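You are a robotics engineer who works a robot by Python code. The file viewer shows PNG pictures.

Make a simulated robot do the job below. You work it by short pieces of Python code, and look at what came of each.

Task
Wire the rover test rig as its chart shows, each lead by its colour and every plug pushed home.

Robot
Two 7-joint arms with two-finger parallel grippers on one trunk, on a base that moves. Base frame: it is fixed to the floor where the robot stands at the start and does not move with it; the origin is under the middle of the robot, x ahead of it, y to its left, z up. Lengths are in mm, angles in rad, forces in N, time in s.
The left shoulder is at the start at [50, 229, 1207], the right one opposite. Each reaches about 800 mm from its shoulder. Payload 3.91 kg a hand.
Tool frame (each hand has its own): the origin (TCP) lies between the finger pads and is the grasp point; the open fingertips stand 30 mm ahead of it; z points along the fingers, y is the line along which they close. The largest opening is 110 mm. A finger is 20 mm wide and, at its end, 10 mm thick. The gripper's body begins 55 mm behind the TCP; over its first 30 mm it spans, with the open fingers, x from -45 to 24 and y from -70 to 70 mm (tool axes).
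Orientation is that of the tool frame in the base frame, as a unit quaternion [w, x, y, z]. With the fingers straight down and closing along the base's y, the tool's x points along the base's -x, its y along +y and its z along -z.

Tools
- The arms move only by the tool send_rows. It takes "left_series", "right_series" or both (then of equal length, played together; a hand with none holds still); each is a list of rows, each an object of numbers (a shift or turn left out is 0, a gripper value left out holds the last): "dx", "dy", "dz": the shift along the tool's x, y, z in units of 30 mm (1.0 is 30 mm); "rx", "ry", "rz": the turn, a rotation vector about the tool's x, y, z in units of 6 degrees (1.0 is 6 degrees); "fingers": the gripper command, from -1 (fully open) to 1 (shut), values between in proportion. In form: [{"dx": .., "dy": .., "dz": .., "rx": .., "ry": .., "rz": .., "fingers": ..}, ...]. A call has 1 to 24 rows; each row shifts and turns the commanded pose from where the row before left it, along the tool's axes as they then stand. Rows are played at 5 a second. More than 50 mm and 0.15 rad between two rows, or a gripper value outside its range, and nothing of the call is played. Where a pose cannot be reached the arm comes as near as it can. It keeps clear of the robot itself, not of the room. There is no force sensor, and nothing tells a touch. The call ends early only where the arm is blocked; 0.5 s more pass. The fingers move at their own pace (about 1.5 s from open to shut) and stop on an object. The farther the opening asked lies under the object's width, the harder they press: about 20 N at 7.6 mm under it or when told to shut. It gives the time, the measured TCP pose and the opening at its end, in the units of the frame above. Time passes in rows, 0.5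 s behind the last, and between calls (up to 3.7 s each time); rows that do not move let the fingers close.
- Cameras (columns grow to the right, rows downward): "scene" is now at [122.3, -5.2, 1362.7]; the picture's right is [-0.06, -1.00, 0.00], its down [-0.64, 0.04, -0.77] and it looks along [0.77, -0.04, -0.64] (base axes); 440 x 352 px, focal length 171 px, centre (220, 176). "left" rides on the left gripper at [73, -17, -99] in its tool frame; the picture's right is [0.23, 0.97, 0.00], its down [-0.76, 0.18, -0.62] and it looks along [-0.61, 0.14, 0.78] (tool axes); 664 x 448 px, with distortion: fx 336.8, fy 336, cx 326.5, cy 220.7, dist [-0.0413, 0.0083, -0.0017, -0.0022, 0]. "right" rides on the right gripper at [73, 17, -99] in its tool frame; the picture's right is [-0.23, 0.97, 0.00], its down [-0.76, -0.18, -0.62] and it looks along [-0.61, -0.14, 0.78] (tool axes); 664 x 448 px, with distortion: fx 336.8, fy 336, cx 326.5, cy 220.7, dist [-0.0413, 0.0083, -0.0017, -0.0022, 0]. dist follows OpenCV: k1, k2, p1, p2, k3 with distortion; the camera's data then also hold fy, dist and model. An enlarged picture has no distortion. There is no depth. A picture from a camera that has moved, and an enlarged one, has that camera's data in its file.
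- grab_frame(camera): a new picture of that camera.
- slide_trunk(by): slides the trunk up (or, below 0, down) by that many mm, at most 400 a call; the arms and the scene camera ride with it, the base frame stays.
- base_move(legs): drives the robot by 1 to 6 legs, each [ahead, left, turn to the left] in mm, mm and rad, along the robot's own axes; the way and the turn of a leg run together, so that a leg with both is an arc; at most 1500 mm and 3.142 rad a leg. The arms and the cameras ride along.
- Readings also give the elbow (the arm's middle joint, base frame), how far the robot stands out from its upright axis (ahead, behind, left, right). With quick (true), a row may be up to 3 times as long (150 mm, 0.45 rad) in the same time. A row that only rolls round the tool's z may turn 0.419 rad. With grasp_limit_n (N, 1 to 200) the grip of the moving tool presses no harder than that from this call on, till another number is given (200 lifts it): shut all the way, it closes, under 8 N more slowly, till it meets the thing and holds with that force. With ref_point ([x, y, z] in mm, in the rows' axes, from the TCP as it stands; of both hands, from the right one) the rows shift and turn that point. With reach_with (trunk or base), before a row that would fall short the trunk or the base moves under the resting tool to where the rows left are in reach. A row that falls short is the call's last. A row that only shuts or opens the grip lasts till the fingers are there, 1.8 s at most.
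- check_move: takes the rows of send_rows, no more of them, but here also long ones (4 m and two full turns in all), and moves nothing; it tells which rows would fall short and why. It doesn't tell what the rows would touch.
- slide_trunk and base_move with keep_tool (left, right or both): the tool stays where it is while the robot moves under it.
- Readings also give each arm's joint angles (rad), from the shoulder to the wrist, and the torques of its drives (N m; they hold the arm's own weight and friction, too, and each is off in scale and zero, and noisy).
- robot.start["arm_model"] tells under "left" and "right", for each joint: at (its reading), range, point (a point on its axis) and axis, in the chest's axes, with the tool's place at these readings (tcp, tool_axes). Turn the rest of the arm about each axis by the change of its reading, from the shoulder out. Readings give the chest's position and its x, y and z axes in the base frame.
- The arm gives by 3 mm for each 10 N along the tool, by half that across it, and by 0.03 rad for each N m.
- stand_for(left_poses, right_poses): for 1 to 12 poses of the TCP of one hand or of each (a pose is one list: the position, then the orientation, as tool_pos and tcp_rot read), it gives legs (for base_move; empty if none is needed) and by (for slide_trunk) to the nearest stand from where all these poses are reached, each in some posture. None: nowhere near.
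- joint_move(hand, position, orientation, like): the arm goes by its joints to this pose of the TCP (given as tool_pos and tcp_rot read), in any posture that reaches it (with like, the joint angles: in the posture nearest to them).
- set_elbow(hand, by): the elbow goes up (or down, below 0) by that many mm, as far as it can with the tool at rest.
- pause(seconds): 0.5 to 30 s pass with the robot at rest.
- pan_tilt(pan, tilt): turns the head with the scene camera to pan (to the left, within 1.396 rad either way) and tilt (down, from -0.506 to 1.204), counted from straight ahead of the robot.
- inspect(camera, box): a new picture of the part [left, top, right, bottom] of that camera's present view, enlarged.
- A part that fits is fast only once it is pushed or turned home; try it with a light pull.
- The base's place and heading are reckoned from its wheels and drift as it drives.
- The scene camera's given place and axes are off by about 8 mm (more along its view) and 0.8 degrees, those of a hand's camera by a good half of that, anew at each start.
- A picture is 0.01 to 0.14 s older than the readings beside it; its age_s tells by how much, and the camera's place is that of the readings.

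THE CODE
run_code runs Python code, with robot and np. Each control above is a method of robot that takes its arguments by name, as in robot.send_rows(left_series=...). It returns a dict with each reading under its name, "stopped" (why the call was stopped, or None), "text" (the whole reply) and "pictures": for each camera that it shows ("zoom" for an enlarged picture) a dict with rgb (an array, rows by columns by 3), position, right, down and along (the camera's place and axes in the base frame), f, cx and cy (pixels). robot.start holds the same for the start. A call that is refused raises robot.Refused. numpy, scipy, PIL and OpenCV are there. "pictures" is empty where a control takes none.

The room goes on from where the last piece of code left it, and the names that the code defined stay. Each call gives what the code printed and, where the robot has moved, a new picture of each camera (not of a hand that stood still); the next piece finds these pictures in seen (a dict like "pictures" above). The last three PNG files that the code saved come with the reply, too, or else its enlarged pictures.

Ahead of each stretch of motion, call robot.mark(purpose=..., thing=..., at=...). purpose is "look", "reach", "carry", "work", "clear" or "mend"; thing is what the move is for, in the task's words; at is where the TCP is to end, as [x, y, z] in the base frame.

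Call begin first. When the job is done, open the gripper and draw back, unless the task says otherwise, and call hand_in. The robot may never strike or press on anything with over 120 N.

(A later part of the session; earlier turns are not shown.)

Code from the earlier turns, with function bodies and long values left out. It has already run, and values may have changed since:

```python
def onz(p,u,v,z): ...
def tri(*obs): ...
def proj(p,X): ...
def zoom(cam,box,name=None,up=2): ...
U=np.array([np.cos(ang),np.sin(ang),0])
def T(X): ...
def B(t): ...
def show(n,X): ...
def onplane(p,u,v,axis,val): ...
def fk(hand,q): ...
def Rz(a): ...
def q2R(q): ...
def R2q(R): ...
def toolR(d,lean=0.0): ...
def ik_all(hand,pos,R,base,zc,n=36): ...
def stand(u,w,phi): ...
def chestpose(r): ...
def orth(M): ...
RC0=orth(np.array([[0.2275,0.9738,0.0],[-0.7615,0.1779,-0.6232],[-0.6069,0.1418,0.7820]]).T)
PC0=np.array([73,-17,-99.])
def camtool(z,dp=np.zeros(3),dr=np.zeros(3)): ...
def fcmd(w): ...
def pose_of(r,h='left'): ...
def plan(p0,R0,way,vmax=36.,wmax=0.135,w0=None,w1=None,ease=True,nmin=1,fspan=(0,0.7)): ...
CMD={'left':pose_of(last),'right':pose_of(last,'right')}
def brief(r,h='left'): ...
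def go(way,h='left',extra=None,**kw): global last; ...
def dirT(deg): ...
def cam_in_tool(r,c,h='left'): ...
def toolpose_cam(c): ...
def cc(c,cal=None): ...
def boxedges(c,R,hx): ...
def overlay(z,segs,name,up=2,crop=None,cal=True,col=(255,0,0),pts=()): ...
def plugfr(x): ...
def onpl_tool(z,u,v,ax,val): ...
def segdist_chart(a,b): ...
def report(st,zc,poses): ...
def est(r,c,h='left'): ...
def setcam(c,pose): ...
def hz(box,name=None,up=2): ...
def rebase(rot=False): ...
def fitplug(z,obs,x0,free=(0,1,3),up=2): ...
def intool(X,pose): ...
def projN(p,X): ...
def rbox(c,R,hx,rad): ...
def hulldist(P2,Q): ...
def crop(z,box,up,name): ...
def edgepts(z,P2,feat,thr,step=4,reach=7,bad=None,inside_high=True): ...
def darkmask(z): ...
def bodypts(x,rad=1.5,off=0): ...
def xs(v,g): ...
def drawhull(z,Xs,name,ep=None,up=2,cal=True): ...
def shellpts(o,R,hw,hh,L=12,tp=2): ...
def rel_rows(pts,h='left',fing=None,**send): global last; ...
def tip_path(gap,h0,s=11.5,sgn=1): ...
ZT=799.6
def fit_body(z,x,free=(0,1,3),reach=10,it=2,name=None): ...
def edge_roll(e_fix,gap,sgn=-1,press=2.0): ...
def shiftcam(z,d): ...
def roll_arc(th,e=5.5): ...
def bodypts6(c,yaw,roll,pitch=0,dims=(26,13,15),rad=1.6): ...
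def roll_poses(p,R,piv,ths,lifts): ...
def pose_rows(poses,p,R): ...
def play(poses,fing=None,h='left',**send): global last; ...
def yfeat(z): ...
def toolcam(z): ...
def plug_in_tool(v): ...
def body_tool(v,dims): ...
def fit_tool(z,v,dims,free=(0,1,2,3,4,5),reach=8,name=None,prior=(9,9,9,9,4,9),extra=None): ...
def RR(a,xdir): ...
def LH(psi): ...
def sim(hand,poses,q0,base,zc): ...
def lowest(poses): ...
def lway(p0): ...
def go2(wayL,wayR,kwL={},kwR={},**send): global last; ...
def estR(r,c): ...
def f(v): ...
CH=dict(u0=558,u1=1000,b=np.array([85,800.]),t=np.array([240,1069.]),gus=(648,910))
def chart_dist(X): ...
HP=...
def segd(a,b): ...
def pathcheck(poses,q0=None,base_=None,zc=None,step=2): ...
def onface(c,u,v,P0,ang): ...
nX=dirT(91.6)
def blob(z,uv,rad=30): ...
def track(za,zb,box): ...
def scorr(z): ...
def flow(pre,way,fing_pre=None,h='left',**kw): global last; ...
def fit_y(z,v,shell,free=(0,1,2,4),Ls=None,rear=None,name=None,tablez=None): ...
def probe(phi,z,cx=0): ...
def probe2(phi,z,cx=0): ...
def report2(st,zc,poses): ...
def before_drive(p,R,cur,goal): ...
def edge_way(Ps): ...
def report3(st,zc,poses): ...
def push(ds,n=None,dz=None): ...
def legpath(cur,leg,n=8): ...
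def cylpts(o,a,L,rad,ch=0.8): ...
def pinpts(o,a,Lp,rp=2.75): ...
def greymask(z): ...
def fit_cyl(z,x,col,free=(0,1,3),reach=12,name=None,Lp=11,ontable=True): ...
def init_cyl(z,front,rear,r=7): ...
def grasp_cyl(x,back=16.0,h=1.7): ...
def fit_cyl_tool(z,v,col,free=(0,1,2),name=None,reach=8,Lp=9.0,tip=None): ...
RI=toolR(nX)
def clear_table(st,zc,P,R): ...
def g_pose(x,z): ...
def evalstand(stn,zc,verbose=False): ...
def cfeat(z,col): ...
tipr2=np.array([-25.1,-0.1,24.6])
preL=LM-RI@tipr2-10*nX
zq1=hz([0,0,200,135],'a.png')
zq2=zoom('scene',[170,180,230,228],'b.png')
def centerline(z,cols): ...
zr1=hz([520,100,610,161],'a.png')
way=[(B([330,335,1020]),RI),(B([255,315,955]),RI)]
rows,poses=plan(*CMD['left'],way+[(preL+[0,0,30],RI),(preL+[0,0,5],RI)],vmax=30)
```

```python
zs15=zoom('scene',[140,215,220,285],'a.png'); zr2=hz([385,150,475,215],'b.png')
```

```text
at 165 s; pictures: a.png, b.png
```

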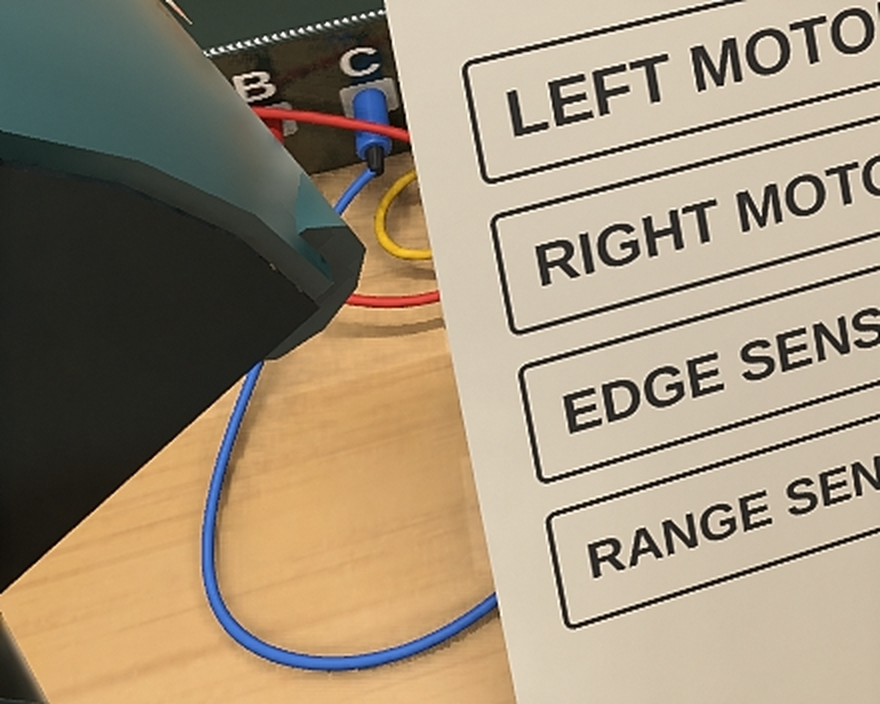

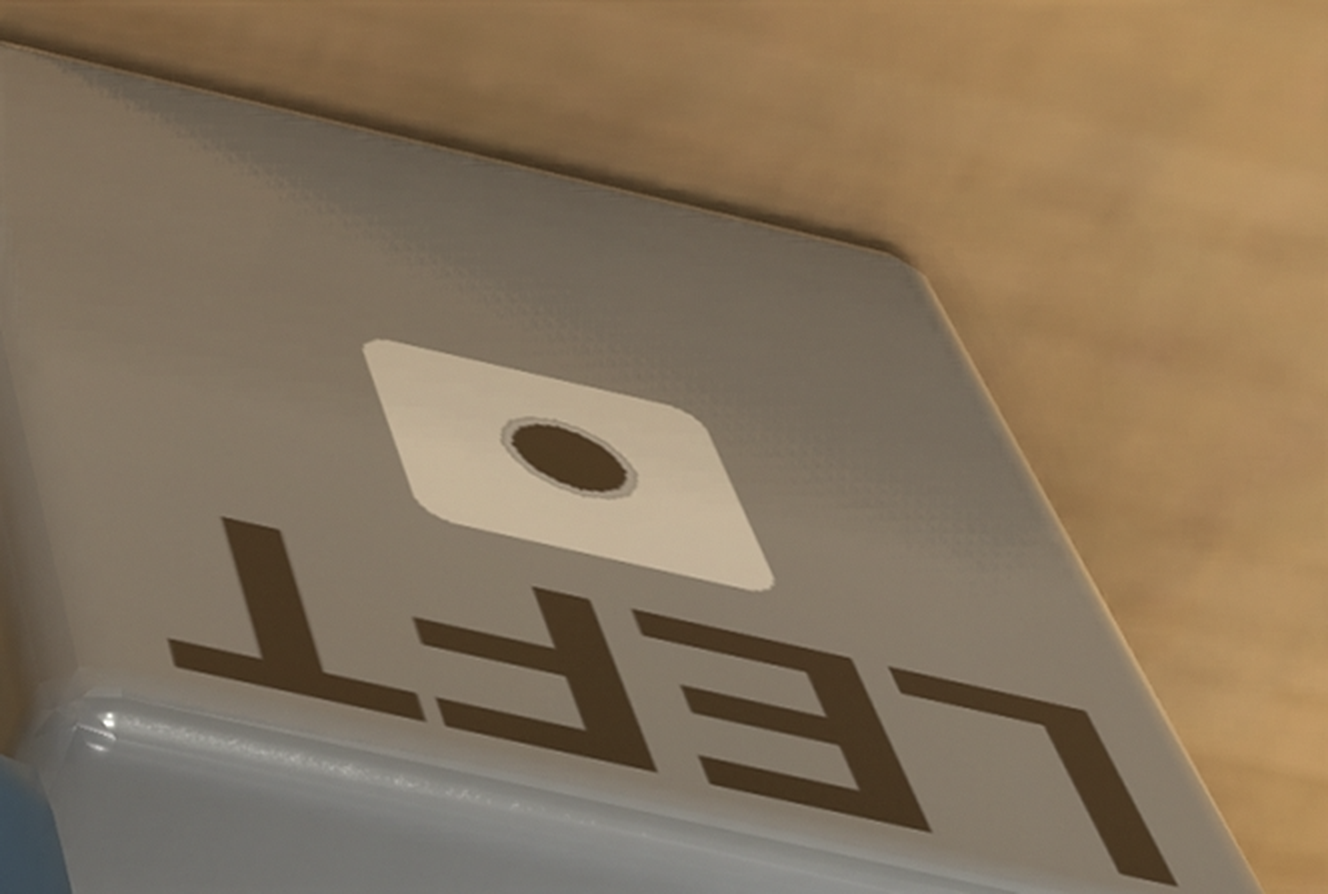

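```python
X,res=tri((cc(zr1),639/2,415/2),(cc(zr2),569/2,457/2)); print(T(X).round(2),res)
LM=onz(cc(zr2),569/2,457/2,839.4); print(T(LM).round(2))
c=cc(zr2); e1=onz(c,5/2,42/2,ZT); e2=onz(c,885/2,252/2,ZT); print(T(e1),T(e2),np.degrees(np.arctan2(*(T(e1)-T(e2))[1::-1])))
preL=LM-RI@tipr2-10*nX
way=[(preL+[0,0,35]+12*U-2*nX,RI),(preL+[0,0,5],RI)]
robot.mark(purpose='carry',thing='red plug to LEFT MOTOR',at=[float(v) for v in preL+[0,0,5]])
r=flow([],way,vmax=26)
zt1=hz([295,195,355,260],'a.png'); zt0=hz([250,130,400,280],'b.png'); zs16=zoom('scene',[140,215,220,285],'c.png')
poset=toolpose_cam(zt1); print(T(poset[0]).round(2),intool(LM,poset).round(2),(proj(cc(zt1),LM)*2).round())
```

```text
[165.71 350.99 837.05] [0.4, 0.4]
[166.46 350.16 839.4 ]
[194.01785619 352.72555684 799.6       ] [134.70546153 351.19714836 799.6       ] 1.4761160884656332
t 166.3 stopped None | tcp T [166.  315.7 867.2] cmd [167.3 315.1 869. ] rot err [ 0.004 -0.002 -0.008] w 11.9
  q [1.461, 2.321, -2.253, 1.367, 1.859, -0.846, 0.01] tq [-4.8, 1.64, 3.3, -0.25, 0.11, 0.07, -0.16] elbow [ 189.   87. 1254.] chest z 1241.5
[166.27 316.02 867.38] [-34.    -0.92  28.14] [438. 535.]
at 166 s; pictures: scene, left, a.png, b.png, c.png
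```

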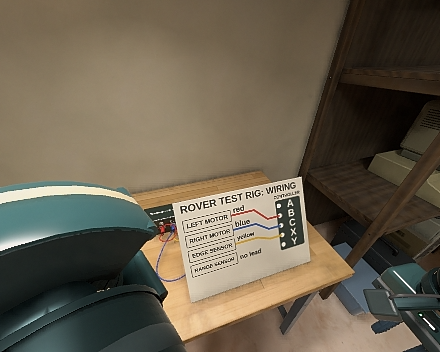

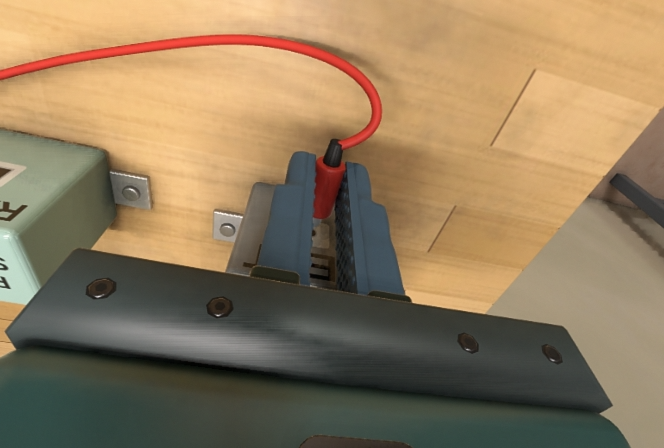

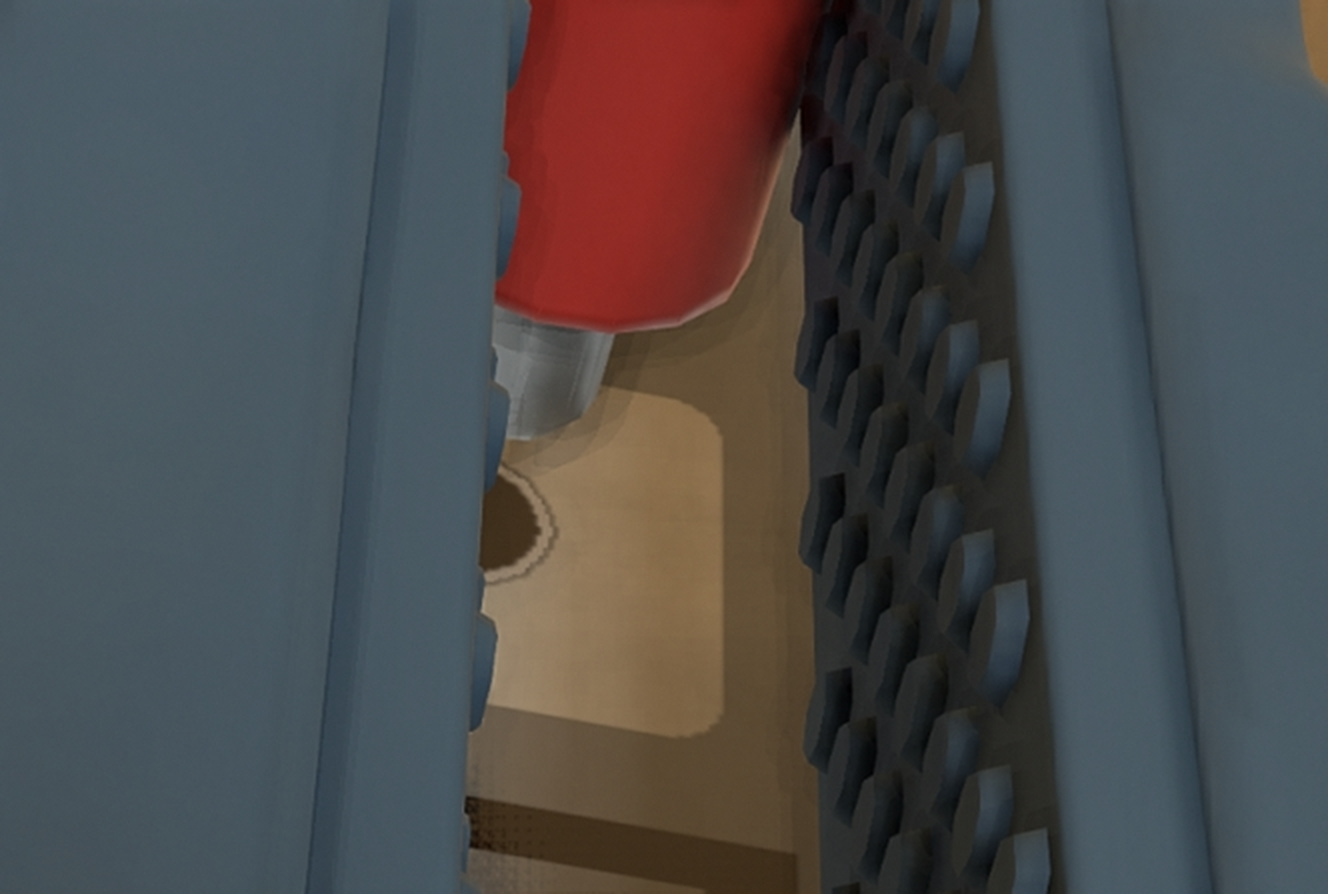

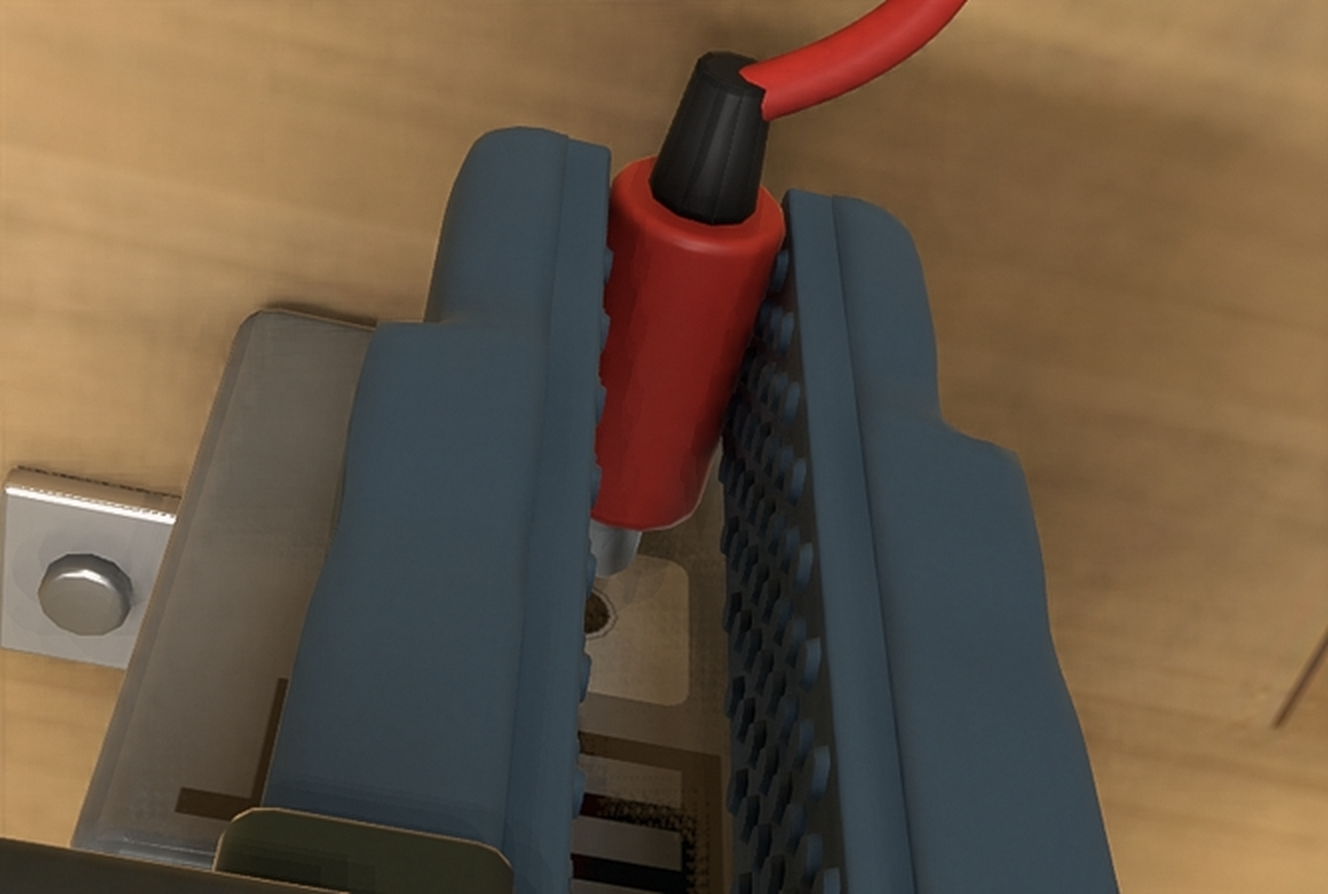

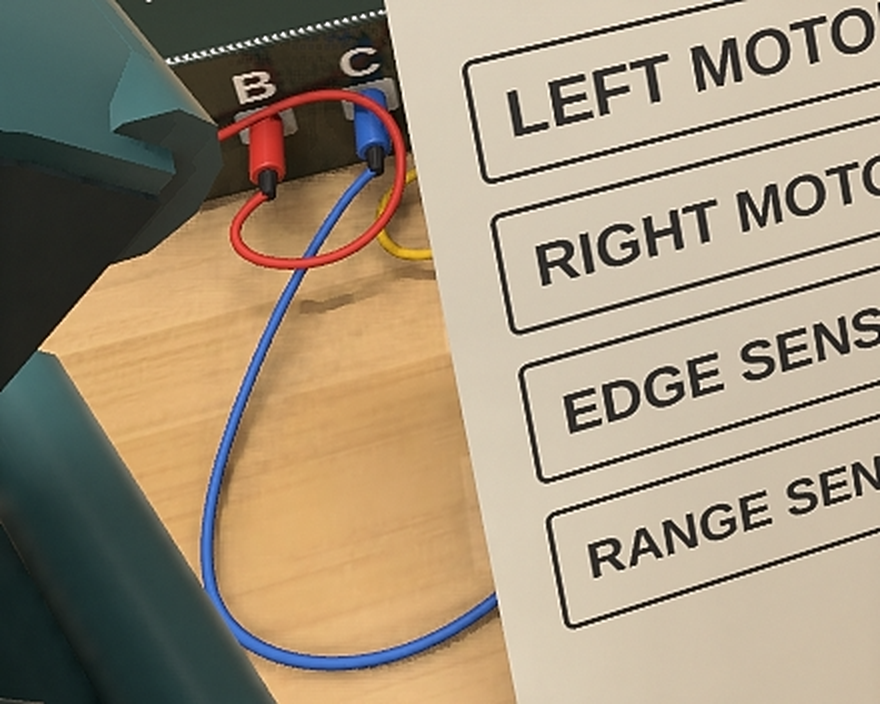

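```python
hL=onz(cc(zt1),464/2,517/2,839.4); print(T(hL).round(2),intool(hL,poset).round(2))
print([ (T(onface(cc(zt1),u/2,v/2,hL,1.6))-T(hL)).round(2) for u,v in [(620,388),(620,727),(723,580)]])
pc,Rc=CMD['left']; dl=poset[1]@(intool(hL,poset)-tipr2)
robot.mark(purpose='work',thing='red plug into LEFT MOTOR',at=[float(v) for v in pc+dl+9*nX])
r=play([(pc+dl*0.5,Rc),(pc+dl-2*nX,Rc)])
zt2=hz([295,195,355,260],'a.png')
pose4=toolpose_cam(zt2); print(T(pose4[0]).round(2),intool(hL,pose4).round(2),(proj(cc(zt2),hL)*2).round(),(proj(toolcam(zt2),tipr2+[-2,0,0])*2).round())
```

```text
[165.71 349.02 839.4 ] [-32.87  -0.15  28.14]
[array([-5.77, -0.16, -9.27]), array([-6.12, -0.17,  9.78]), array([-9.89, -0.28,  0.87])]
t 167.2 stopped None | tcp T [167.  321.2 864.6] cmd [167.3 320.9 865.5] rot err [ 0.005 -0.004 -0.008] w 11.9
  q [1.48, 2.304, -2.264, 1.34, 1.862, -0.85, 0.003] tq [-5.68, 1.08, 2.96, 0.05, -0.05, 0.17, -0.07] elbow [ 189.   94. 1247.] chest z 1241.5
[166.7  321.71 864.48] [-27.2    0.44  25.23] [510. 456.] [495. 462.]
at 167 s; pictures: scene, left, a.png
```

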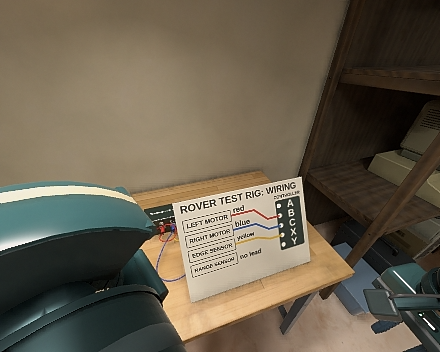

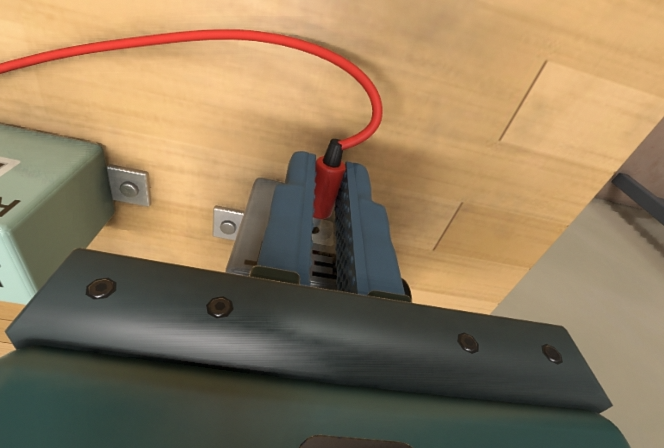

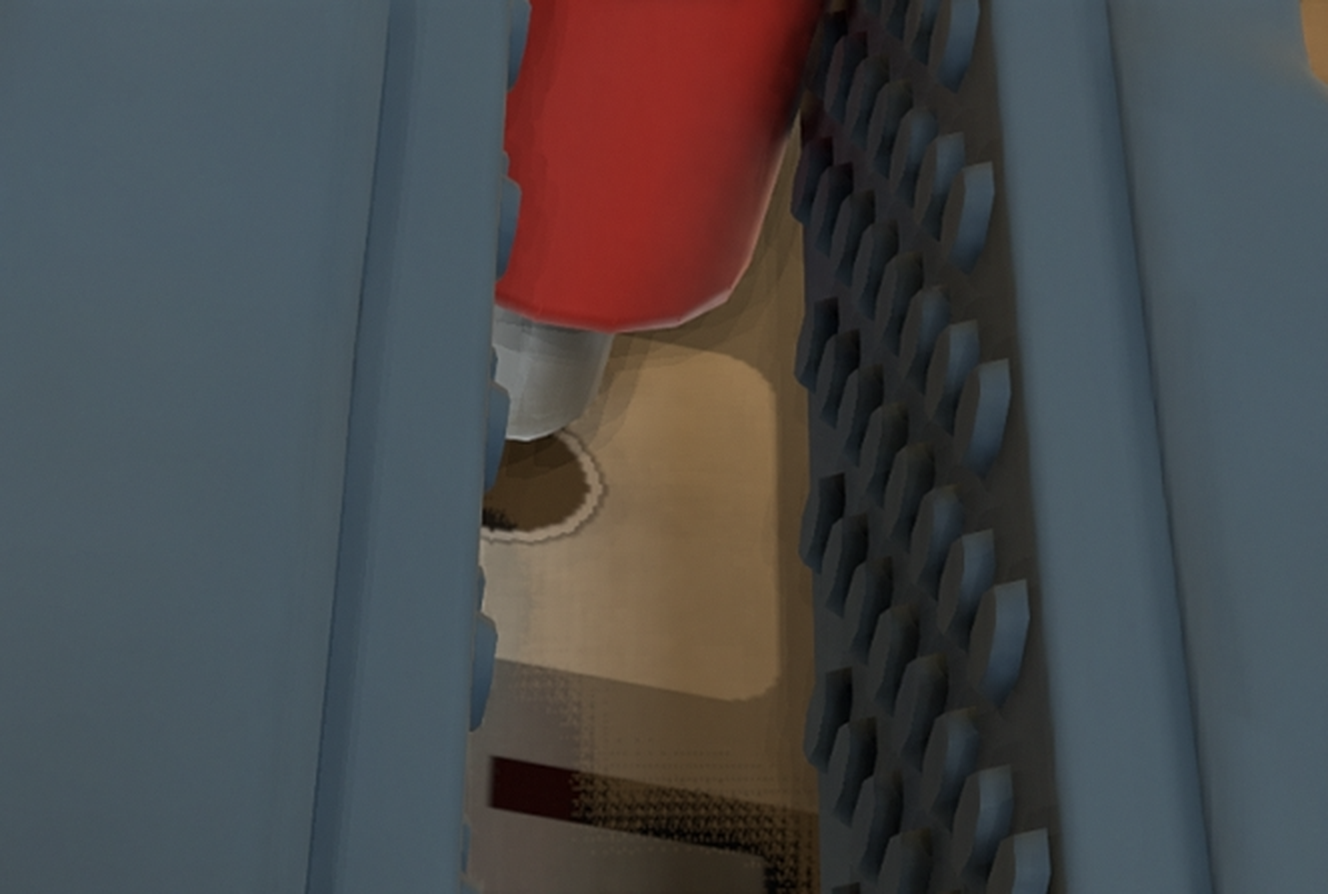

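```python
h4=onpl_tool(zt2,508/2,472/2,0,-27.5); print(h4.round(2))
pc,Rc=CMD['left']; cor=Rc@np.array([0,h4[1]-tipr2[1],h4[2]-tipr2[2]])
r=play([(pc+cor+1*nX,Rc),(pc+cor+4*nX,Rc),(pc+cor+7*nX,Rc)])
zt3=hz([295,195,355,260],'a.png')
pose5=toolpose_cam(zt3); print(T(pose5[0]).round(2),intool(hL,pose5).round(2),(proj(cc(zt3),hL)*2).round())
```

```text
[-27.5    0.47  24.69]
t 168.1 stopped None | tcp T [167.  327.8 864.1] cmd [166.5 327.8 865.4] rot err [-0.002 -0.001 -0.008] w 11.9
  q [1.497, 2.285, -2.267, 1.304, 1.876, -0.871, -0.014] tq [-4.84, 0.61, 4.21, -1.73, -0.24, 1.16, -0.03] elbow [ 192.   99. 1245.] chest z 1242.4
[167.04 327.55 864.73] [-21.54   0.95  25.29] [558. 337.]
at 168 s; pictures: scene, left, a.png
```

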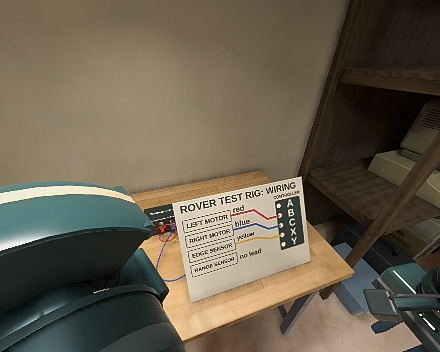

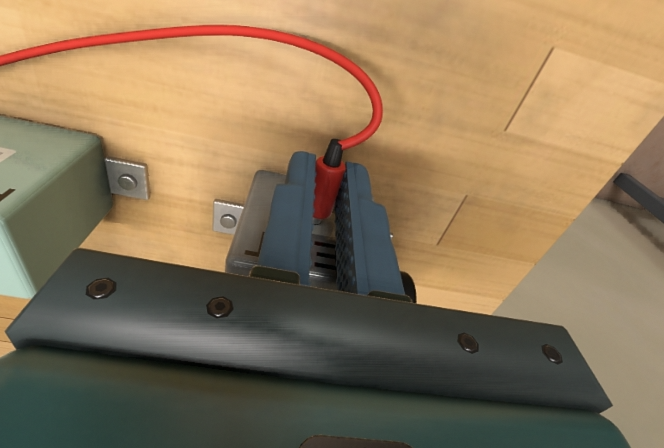

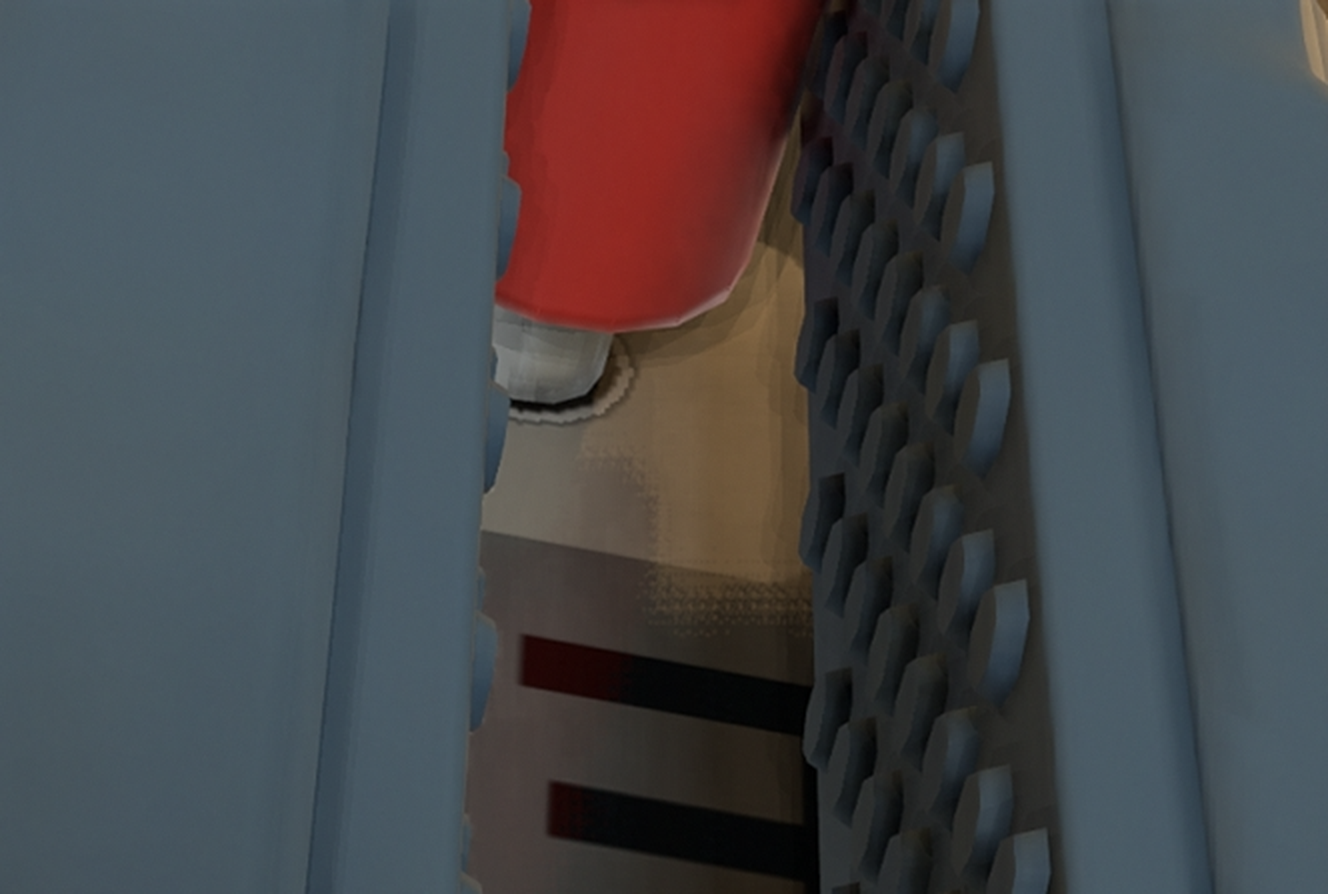

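```python
r=push([3,6,9,11.5,13.5])
zt4=hz([295,195,355,260],'a.png')
pose6=toolpose_cam(zt4); print(T(pose6[0]).round(2),intool(hL,pose6).round(2),(proj(cc(zt4),hL)*2).round())
```

```text
t 169.3 stopped None | tcp T [166.5 334.4 865. ] cmd [166.1 341.3 865.4] rot err [-0.018  0.001 -0.005] w 11.9
  q [1.52, 2.257, -2.276, 1.255, 1.89, -0.904, -0.031] tq [-3.09, -2.64, 7.53, -3.47, -0.4, 3.71, -0.05] elbow [ 195.  106. 1237.] chest z 1242.8
[166.29 334.33 864.72] [-15.15   0.33  25.05] [581. 196.]
at 169 s; pictures: scene, left, a.png
```

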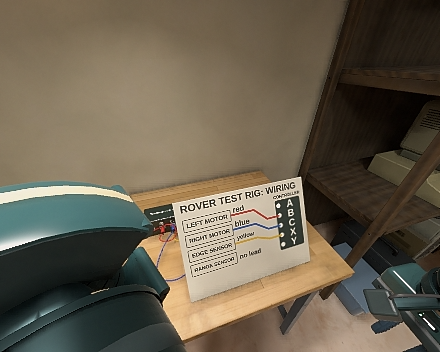

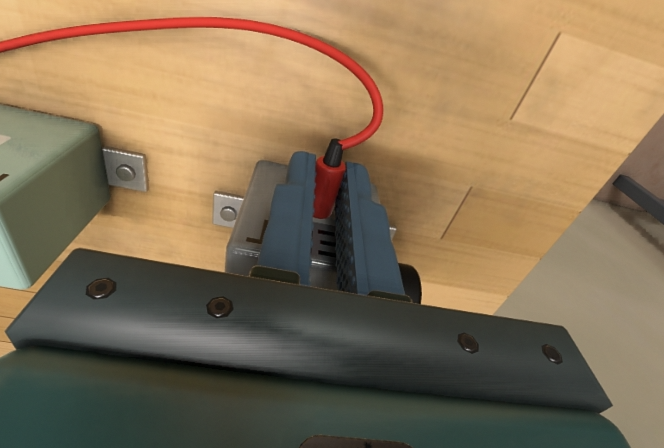

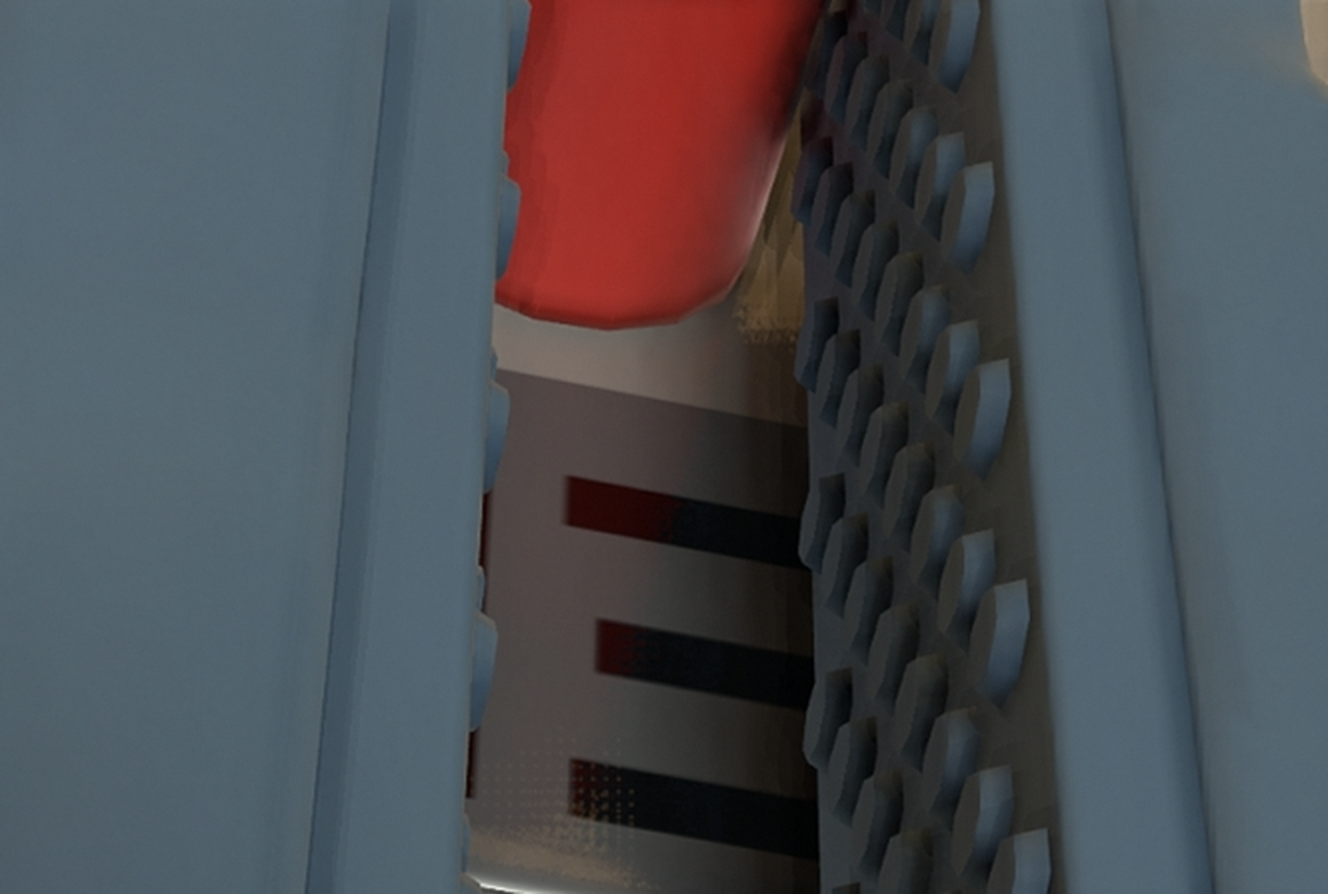

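```python
r=push([-4,-8,-11.5])
zt5=hz([295,195,355,260],'b.png')
print('pulled',track(zt4,zt5,[255,175,395,420]),track(zt4,zt5,[265,80,380,172]))
pc,Rc=CMD['left']; pn=pc+3.8*nX
wayE=[(pn+[0,0,48]-2*nX,RI),(B([215,300,960]),RI),(B([300,240,1010]),toolR(dirT(75)))]
rows,poses=plan(pn,Rc,wayE); pathcheck(poses); print(robot.check_move(left_series=pose_rows([(pn,Rc)],pc,Rc)+rows)['text'])
```

```text
t 170.1 stopped None | tcp T [166.7 333.8 863.7] cmd [166.5 329.8 865.4] rot err [ 0.012 -0.003 -0.005] w 11.9
  q [1.501, 2.281, -2.265, 1.299, 1.871, -0.859, -0.007] tq [-5.64, 2.56, 1.51, 1.13, 0.13, -1.03, -0.07] elbow [ 193.   98. 1245.] chest z 1241.6
pulled (0, 8, 0.96) (0, 1, 0.96)
0 [166. 333. 884.] hand 342 low 55 wrist 403 fore 390 upper 327 elb [ 189.   95. 1256.] [ 1.4  2.3 -2.2  1.3  1.9 -0.9  0. ]
2 [184. 320. 939.] hand 316 low 109 wrist 387 fore 385 upper 328 elb [ 185.   71. 1298.] [ 1.3  2.4 -2.   1.5  1.9 -1.   0.1]
4 [236. 285. 975.] hand 262 low 146 wrist 339 fore 339 upper 328 elb [ 187.   43. 1336.] [ 1.1  2.5 -1.9  1.8  1.8 -1.   0.2]
6 [ 287.  250. 1004.] hand 205 low 175 wrist 299 fore 299 upper 328 elb [ 227.   52. 1412.] [ 0.8  2.6 -1.8  2.1  1.9 -0.7  0.2]
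7 [ 300.  240. 1010.] hand 189 low 180 wrist 289 fore 289 upper 328 elb [ 257.   68. 1443.] [ 0.6  2.6 -1.7  2.2  2.1 -0.6  0.1]
every row is in reach
at 170 s; pictures: scene, b.png
```

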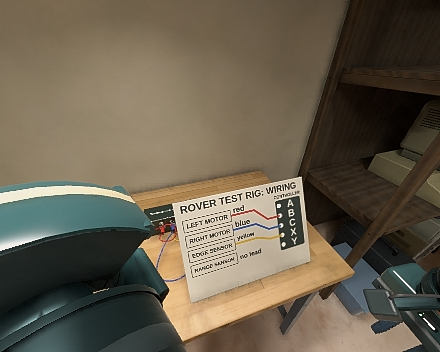

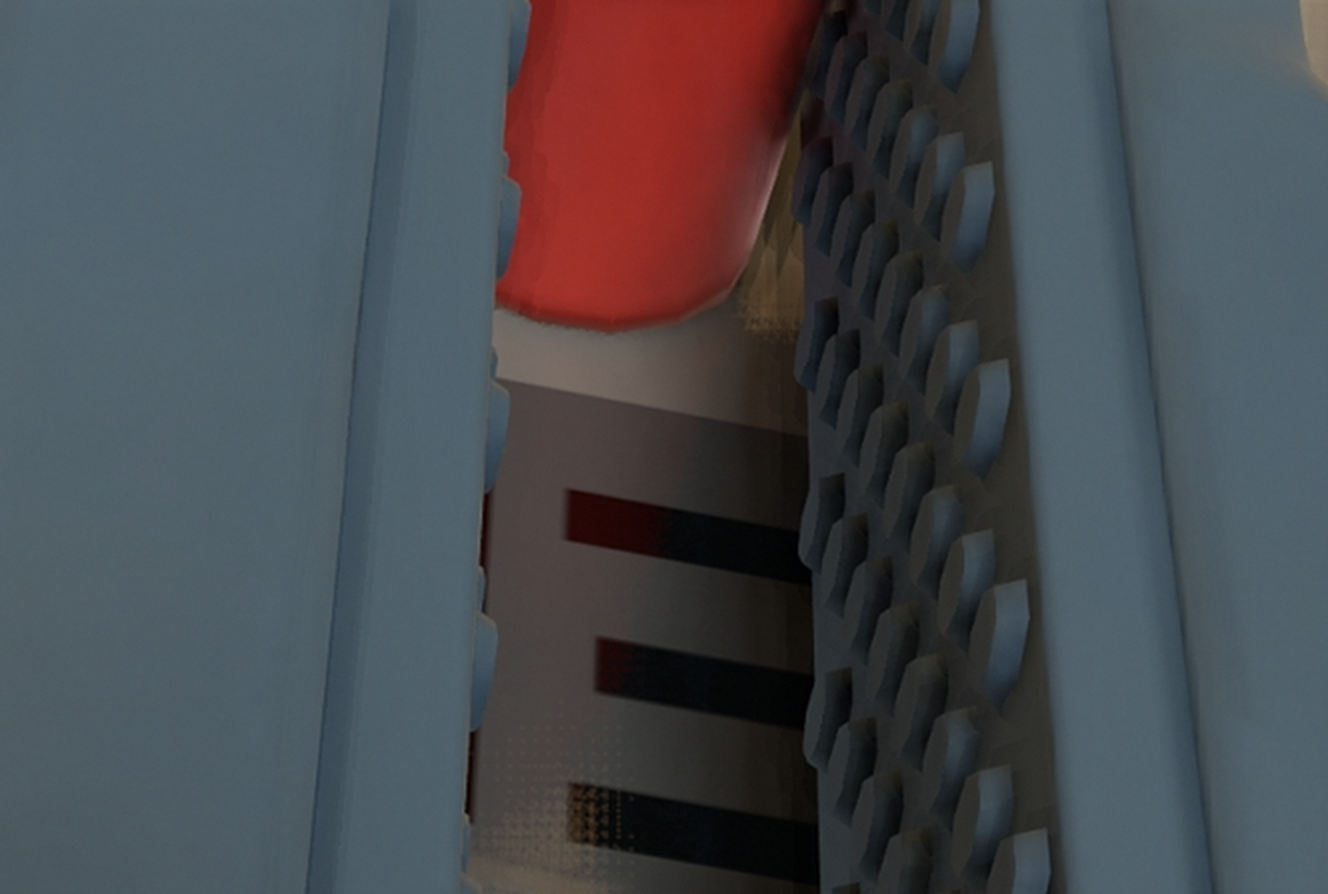

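```python
L0=robot.grab_frame(camera='left')['pictures']['left']
PL=dict(LM=[166,335,839],B=[491,344,839],C=[531,345,839],X=[592,345,839],E=[775,352,839],RM=[928,355,839])
def view(p,R):
    c=dict(L0); Rc_=R@RC0; c['position']=p+R@PC0; c['right'],c['down'],c['along']=Rc_.T
    return {k:proj(c,B(v)).round().tolist() for k,v in PL.items()}
for t,yw,ln in [([350,300,1060],80,0),([380,310,1100],75,0),([400,320,1130],70,0),([380,300,1080],60,0.0),([420,320,1120],85,-0.1)]:
    R=toolR(dirT(yw),ln); print(t,yw,view(B(t),R),round(chart_dist(B(t)+HP@R.T).min()))
```

```text
[350, 300, 1060] 80 {'LM': [511.0, 113.0], 'B': [177.0, 103.0], 'C': [135.0, 102.0], 'X': [72.0, 100.0], 'E': [-113.0, 98.0], 'RM': [-284.0, 90.0]} 160
[380, 310, 1100] 75 {'LM': [534.0, 74.0], 'B': [222.0, 91.0], 'C': [185.0, 94.0], 'X': [129.0, 96.0], 'E': [-28.0, 110.0], 'RM': [-154.0, 117.0]} 154
[400, 320, 1130] 70 {'LM': [549.0, 35.0], 'B': [248.0, 80.0], 'C': [214.0, 85.0], 'X': [162.0, 92.0], 'E': [23.0, 118.0], 'RM': [-83.0, 135.0]} 157
[380, 300, 1080] 60 {'LM': [564.0, 26.0], 'B': [239.0, 132.0], 'C': [206.0, 143.0], 'X': [158.0, 157.0], 'E': [38.0, 201.0], 'RM': [-46.0, 229.0]} 139
[420, 320, 1120] 85 {'LM': [561.0, 75.0], 'B': [260.0, 33.0], 'C': [220.0, 28.0], 'X': [158.0, 19.0], 'E': [-30.0, -1.0], 'RM': [-203.0, -26.0]} 136
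at 170 s; pictures: none, as the robot has not moved
```

```python
pE=B([385,305,1085])
wayE=[(pn+[0,0,48]-2*nX,RI),(B([235,315,985]),toolR(dirT(85))),(pE,toolR(dirT(63)))]
rows,poses=plan(pn,Rc,wayE); pathcheck(poses,step=3); print(view(*wayE[-1]))
robot.mark(purpose='clear',thing='red plug in LEFT MOTOR',at=[float(v) for v in pE])
r=play([(pn,Rc),(pn,Rc)],fing=[None,fcmd(28)])
r=flow([],wayE,w0=28,w1=45,fspan=(0.3,0.9))
zu1=hz([130,80,290,190],'a.png'); zu2=hz([490,0,650,108],'b.png'); zu3=hz([0,130,130,240],'c.png')
```

```text
0 [166. 333. 883.] hand 342 low 53 wrist 403 fore 390 upper 327 elb [ 189.   95. 1255.] [ 1.4  2.3 -2.2  1.3  1.9 -0.9  0. ]
3 [206. 321. 963.] hand 295 low 134 wrist 370 fore 370 upper 328 elb [ 187.   66. 1313.] [ 1.2  2.4 -1.9  1.6  1.8 -1.   0.1]
6 [ 285.  309. 1025.] hand 220 low 195 wrist 317 fore 317 upper 328 elb [ 195.   55. 1349.] [ 1.1  2.5 -1.7  1.9  1.8 -1.1  0.2]
9 [ 370.  305. 1077.] hand 150 low 248 wrist 281 fore 281 upper 328 elb [ 207.   72. 1364.] [ 1.   2.5 -1.4  2.1  1.9 -1.2  0.2]
10 [ 385.  305. 1085.] hand 141 low 255 wrist 277 fore 277 upper 328 elb [ 209.   78. 1365.] [ 1.   2.4 -1.3  2.1  1.9 -1.2  0.3]
{'LM': [563.0, 32.0], 'B': [238.0, 120.0], 'C': [204.0, 130.0], 'X': [154.0, 142.0], 'E': [26.0, 181.0], 'RM': [-65.0, 207.0]}
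t 171.1 stopped None | tcp T [166.3 335.3 865.1] cmd [166.4 333.6 865.4] rot err [ 0.002 -0.006 -0.008] w 27.9
  q [1.508, 2.274, -2.265, 1.283, 1.881, -0.878, -0.019] tq [-4.58, 1.62, 3.01, 0.3, -0.01, 0.19, -0.05] elbow [ 192.  100. 1240.] chest z 1242.1
t 173.8 stopped None | tcp T [ 384.3  304.5 1085.9] cmd [ 385.  305. 1085.] rot err [-0.    -0.004 -0.006] w 44.7
  q [1.002, 2.431, -1.34, 2.068, 1.883, -1.232, 0.236] tq [-1.49, 6.54, 3.58, -0.6, 0.11, 0.15, -0.15] elbow [ 213.   78. 1367.] chest z 1244.7
at 174 s; pictures: scene, left, a.png, b.png, c.png
```

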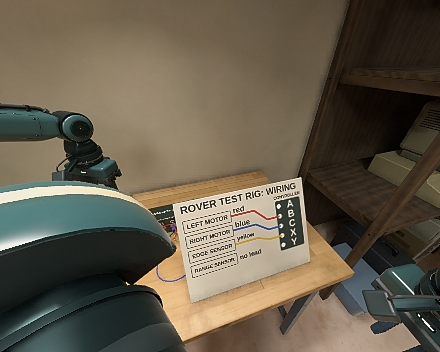

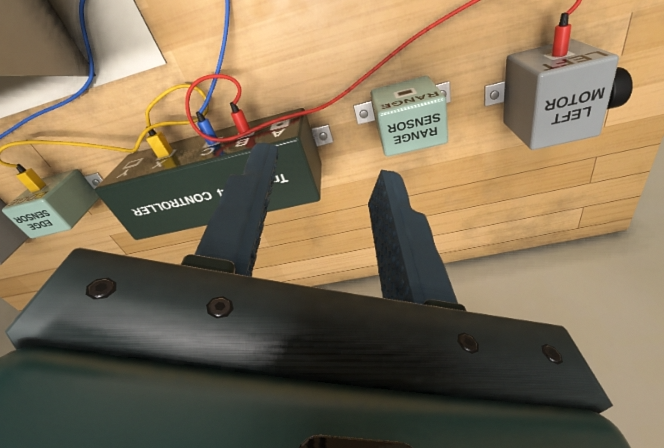

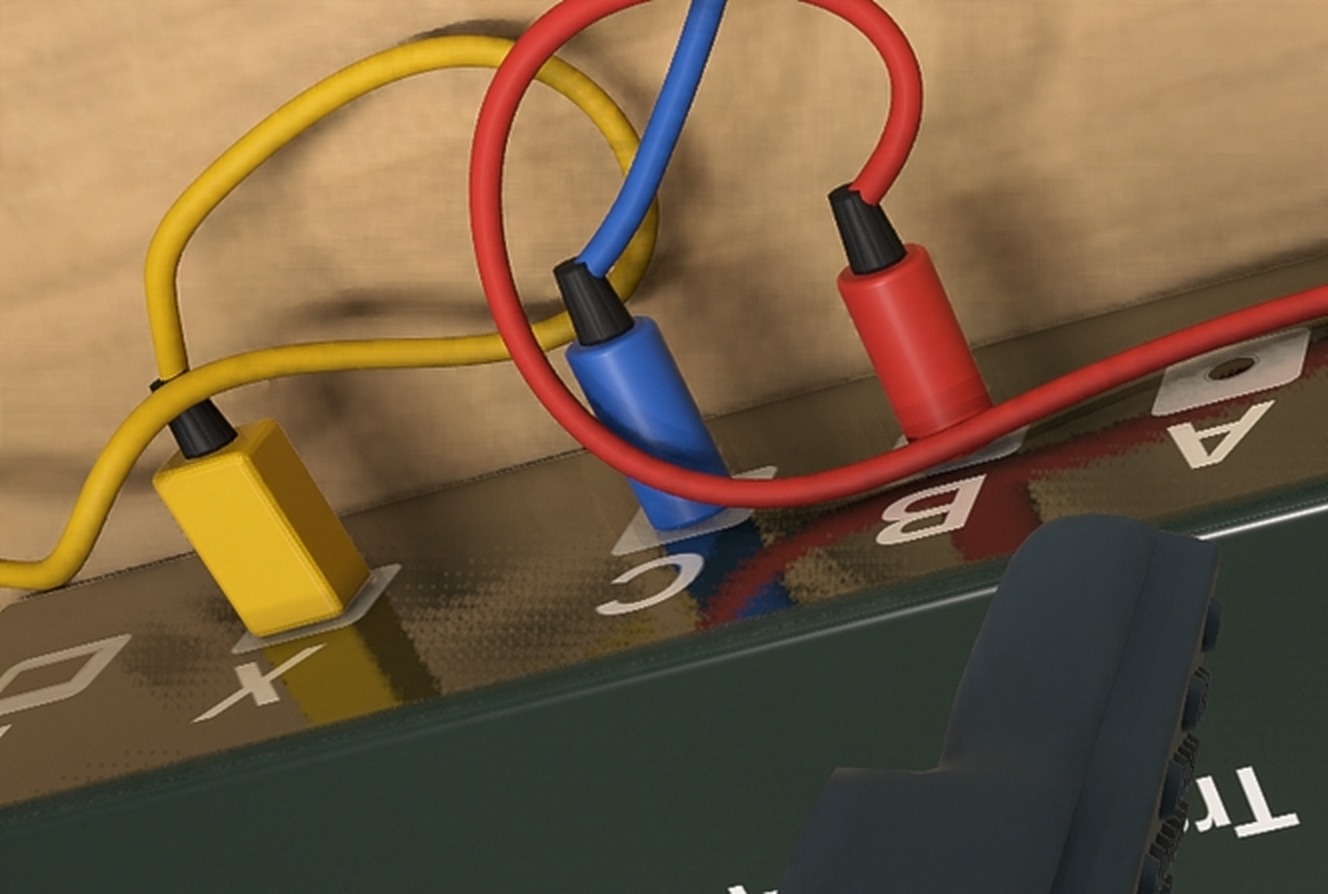

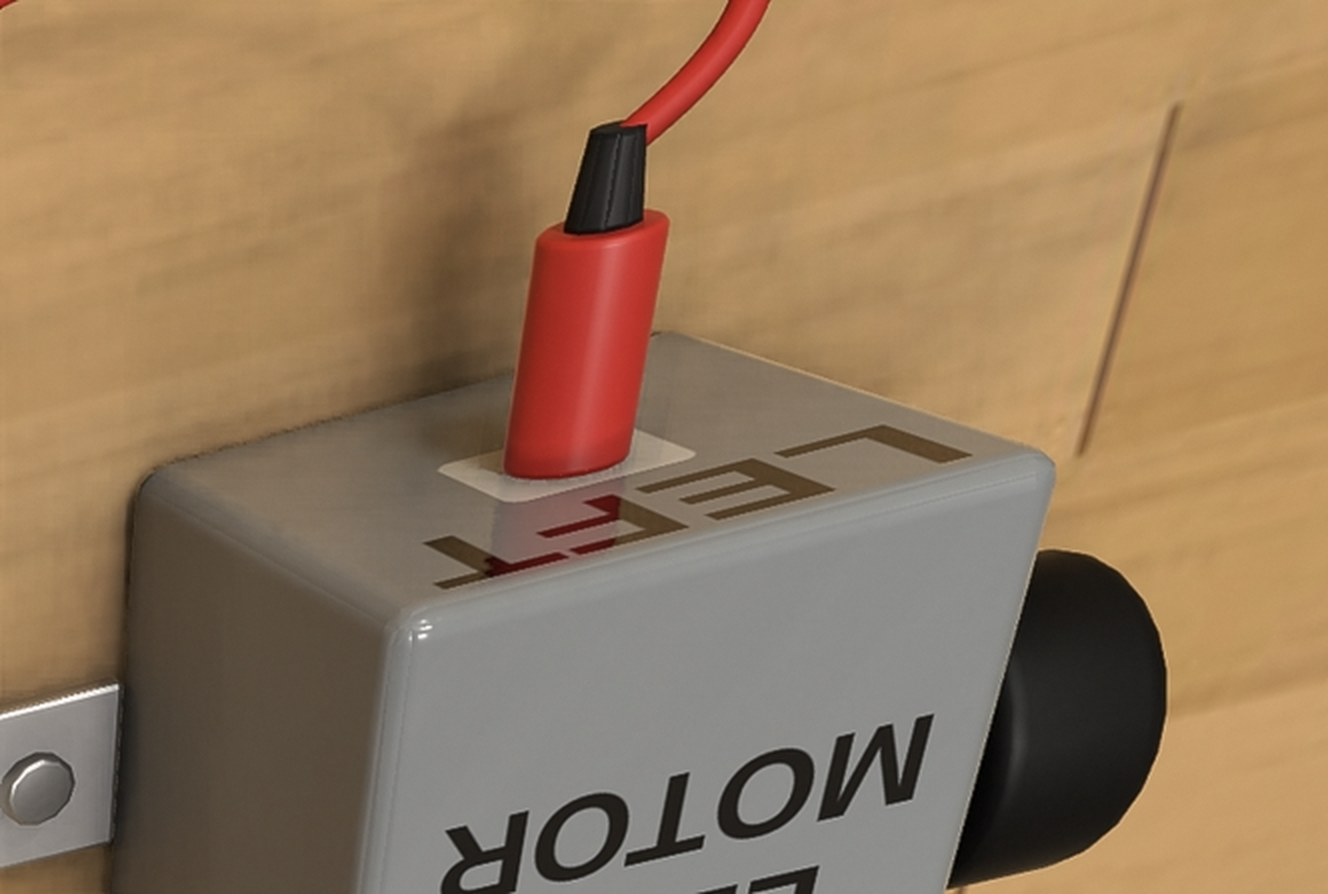

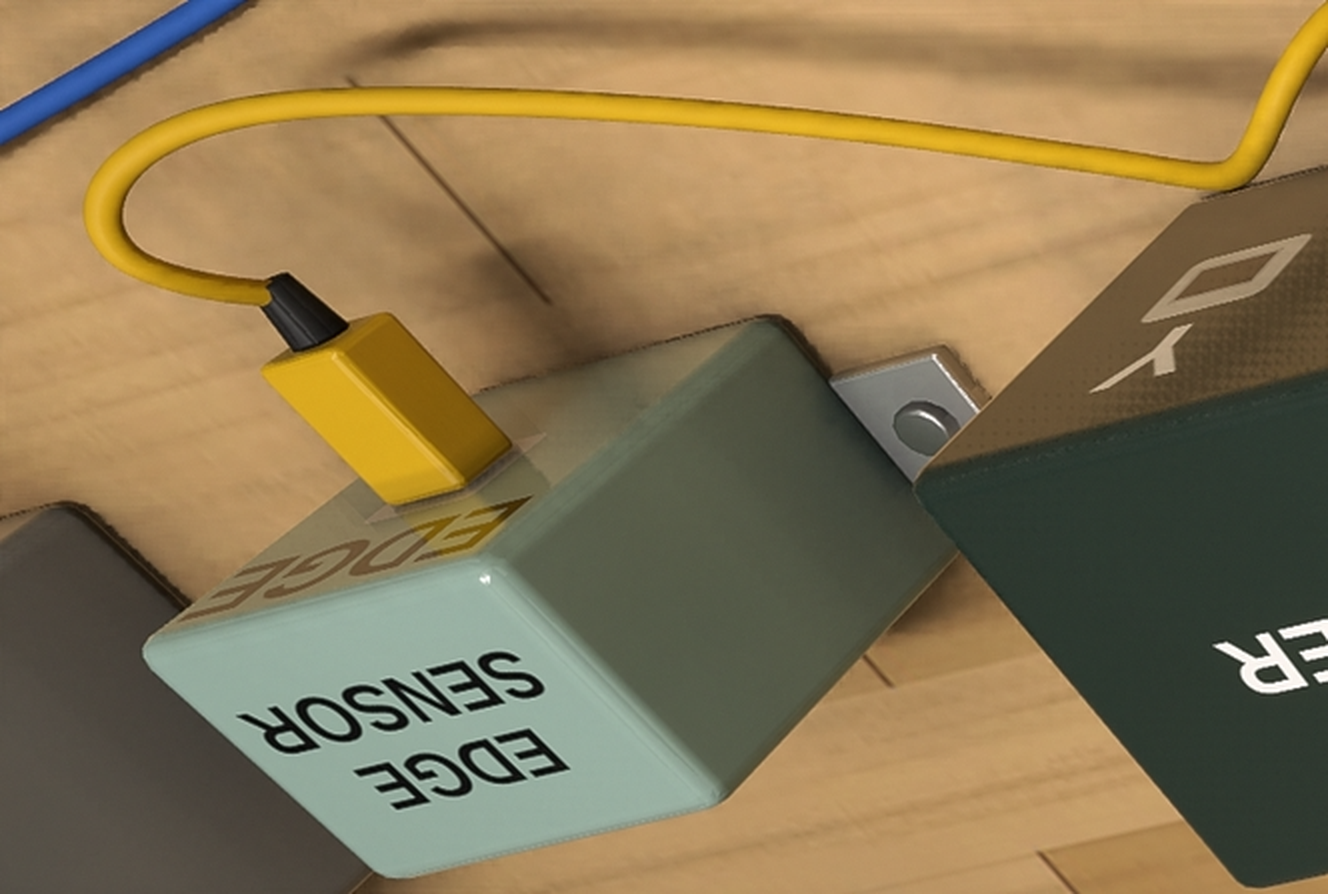

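```python
zv=zoom('scene',[160,165,330,310],'a.png')
zz=scorr(zv)
for X in ([CH['u0'],*CH['t']],[CH['u1'],*CH['t']],[CH['u0'],*CH['b']],[CH['u1'],*CH['b']]): print(np.round(X),(proj(zz,B(X))*2).round())
zv2=hz([205,95,275,150],'b.png')
```

```text
[ 558.  240. 1069.] [ 82. 185.]
[ 985.  240. 1069.] [703.  70.]
[558.  85. 800.] [163. 669.]
[985.  85. 800.] [743. 483.]
at 174 s; pictures: a.png, b.png
```

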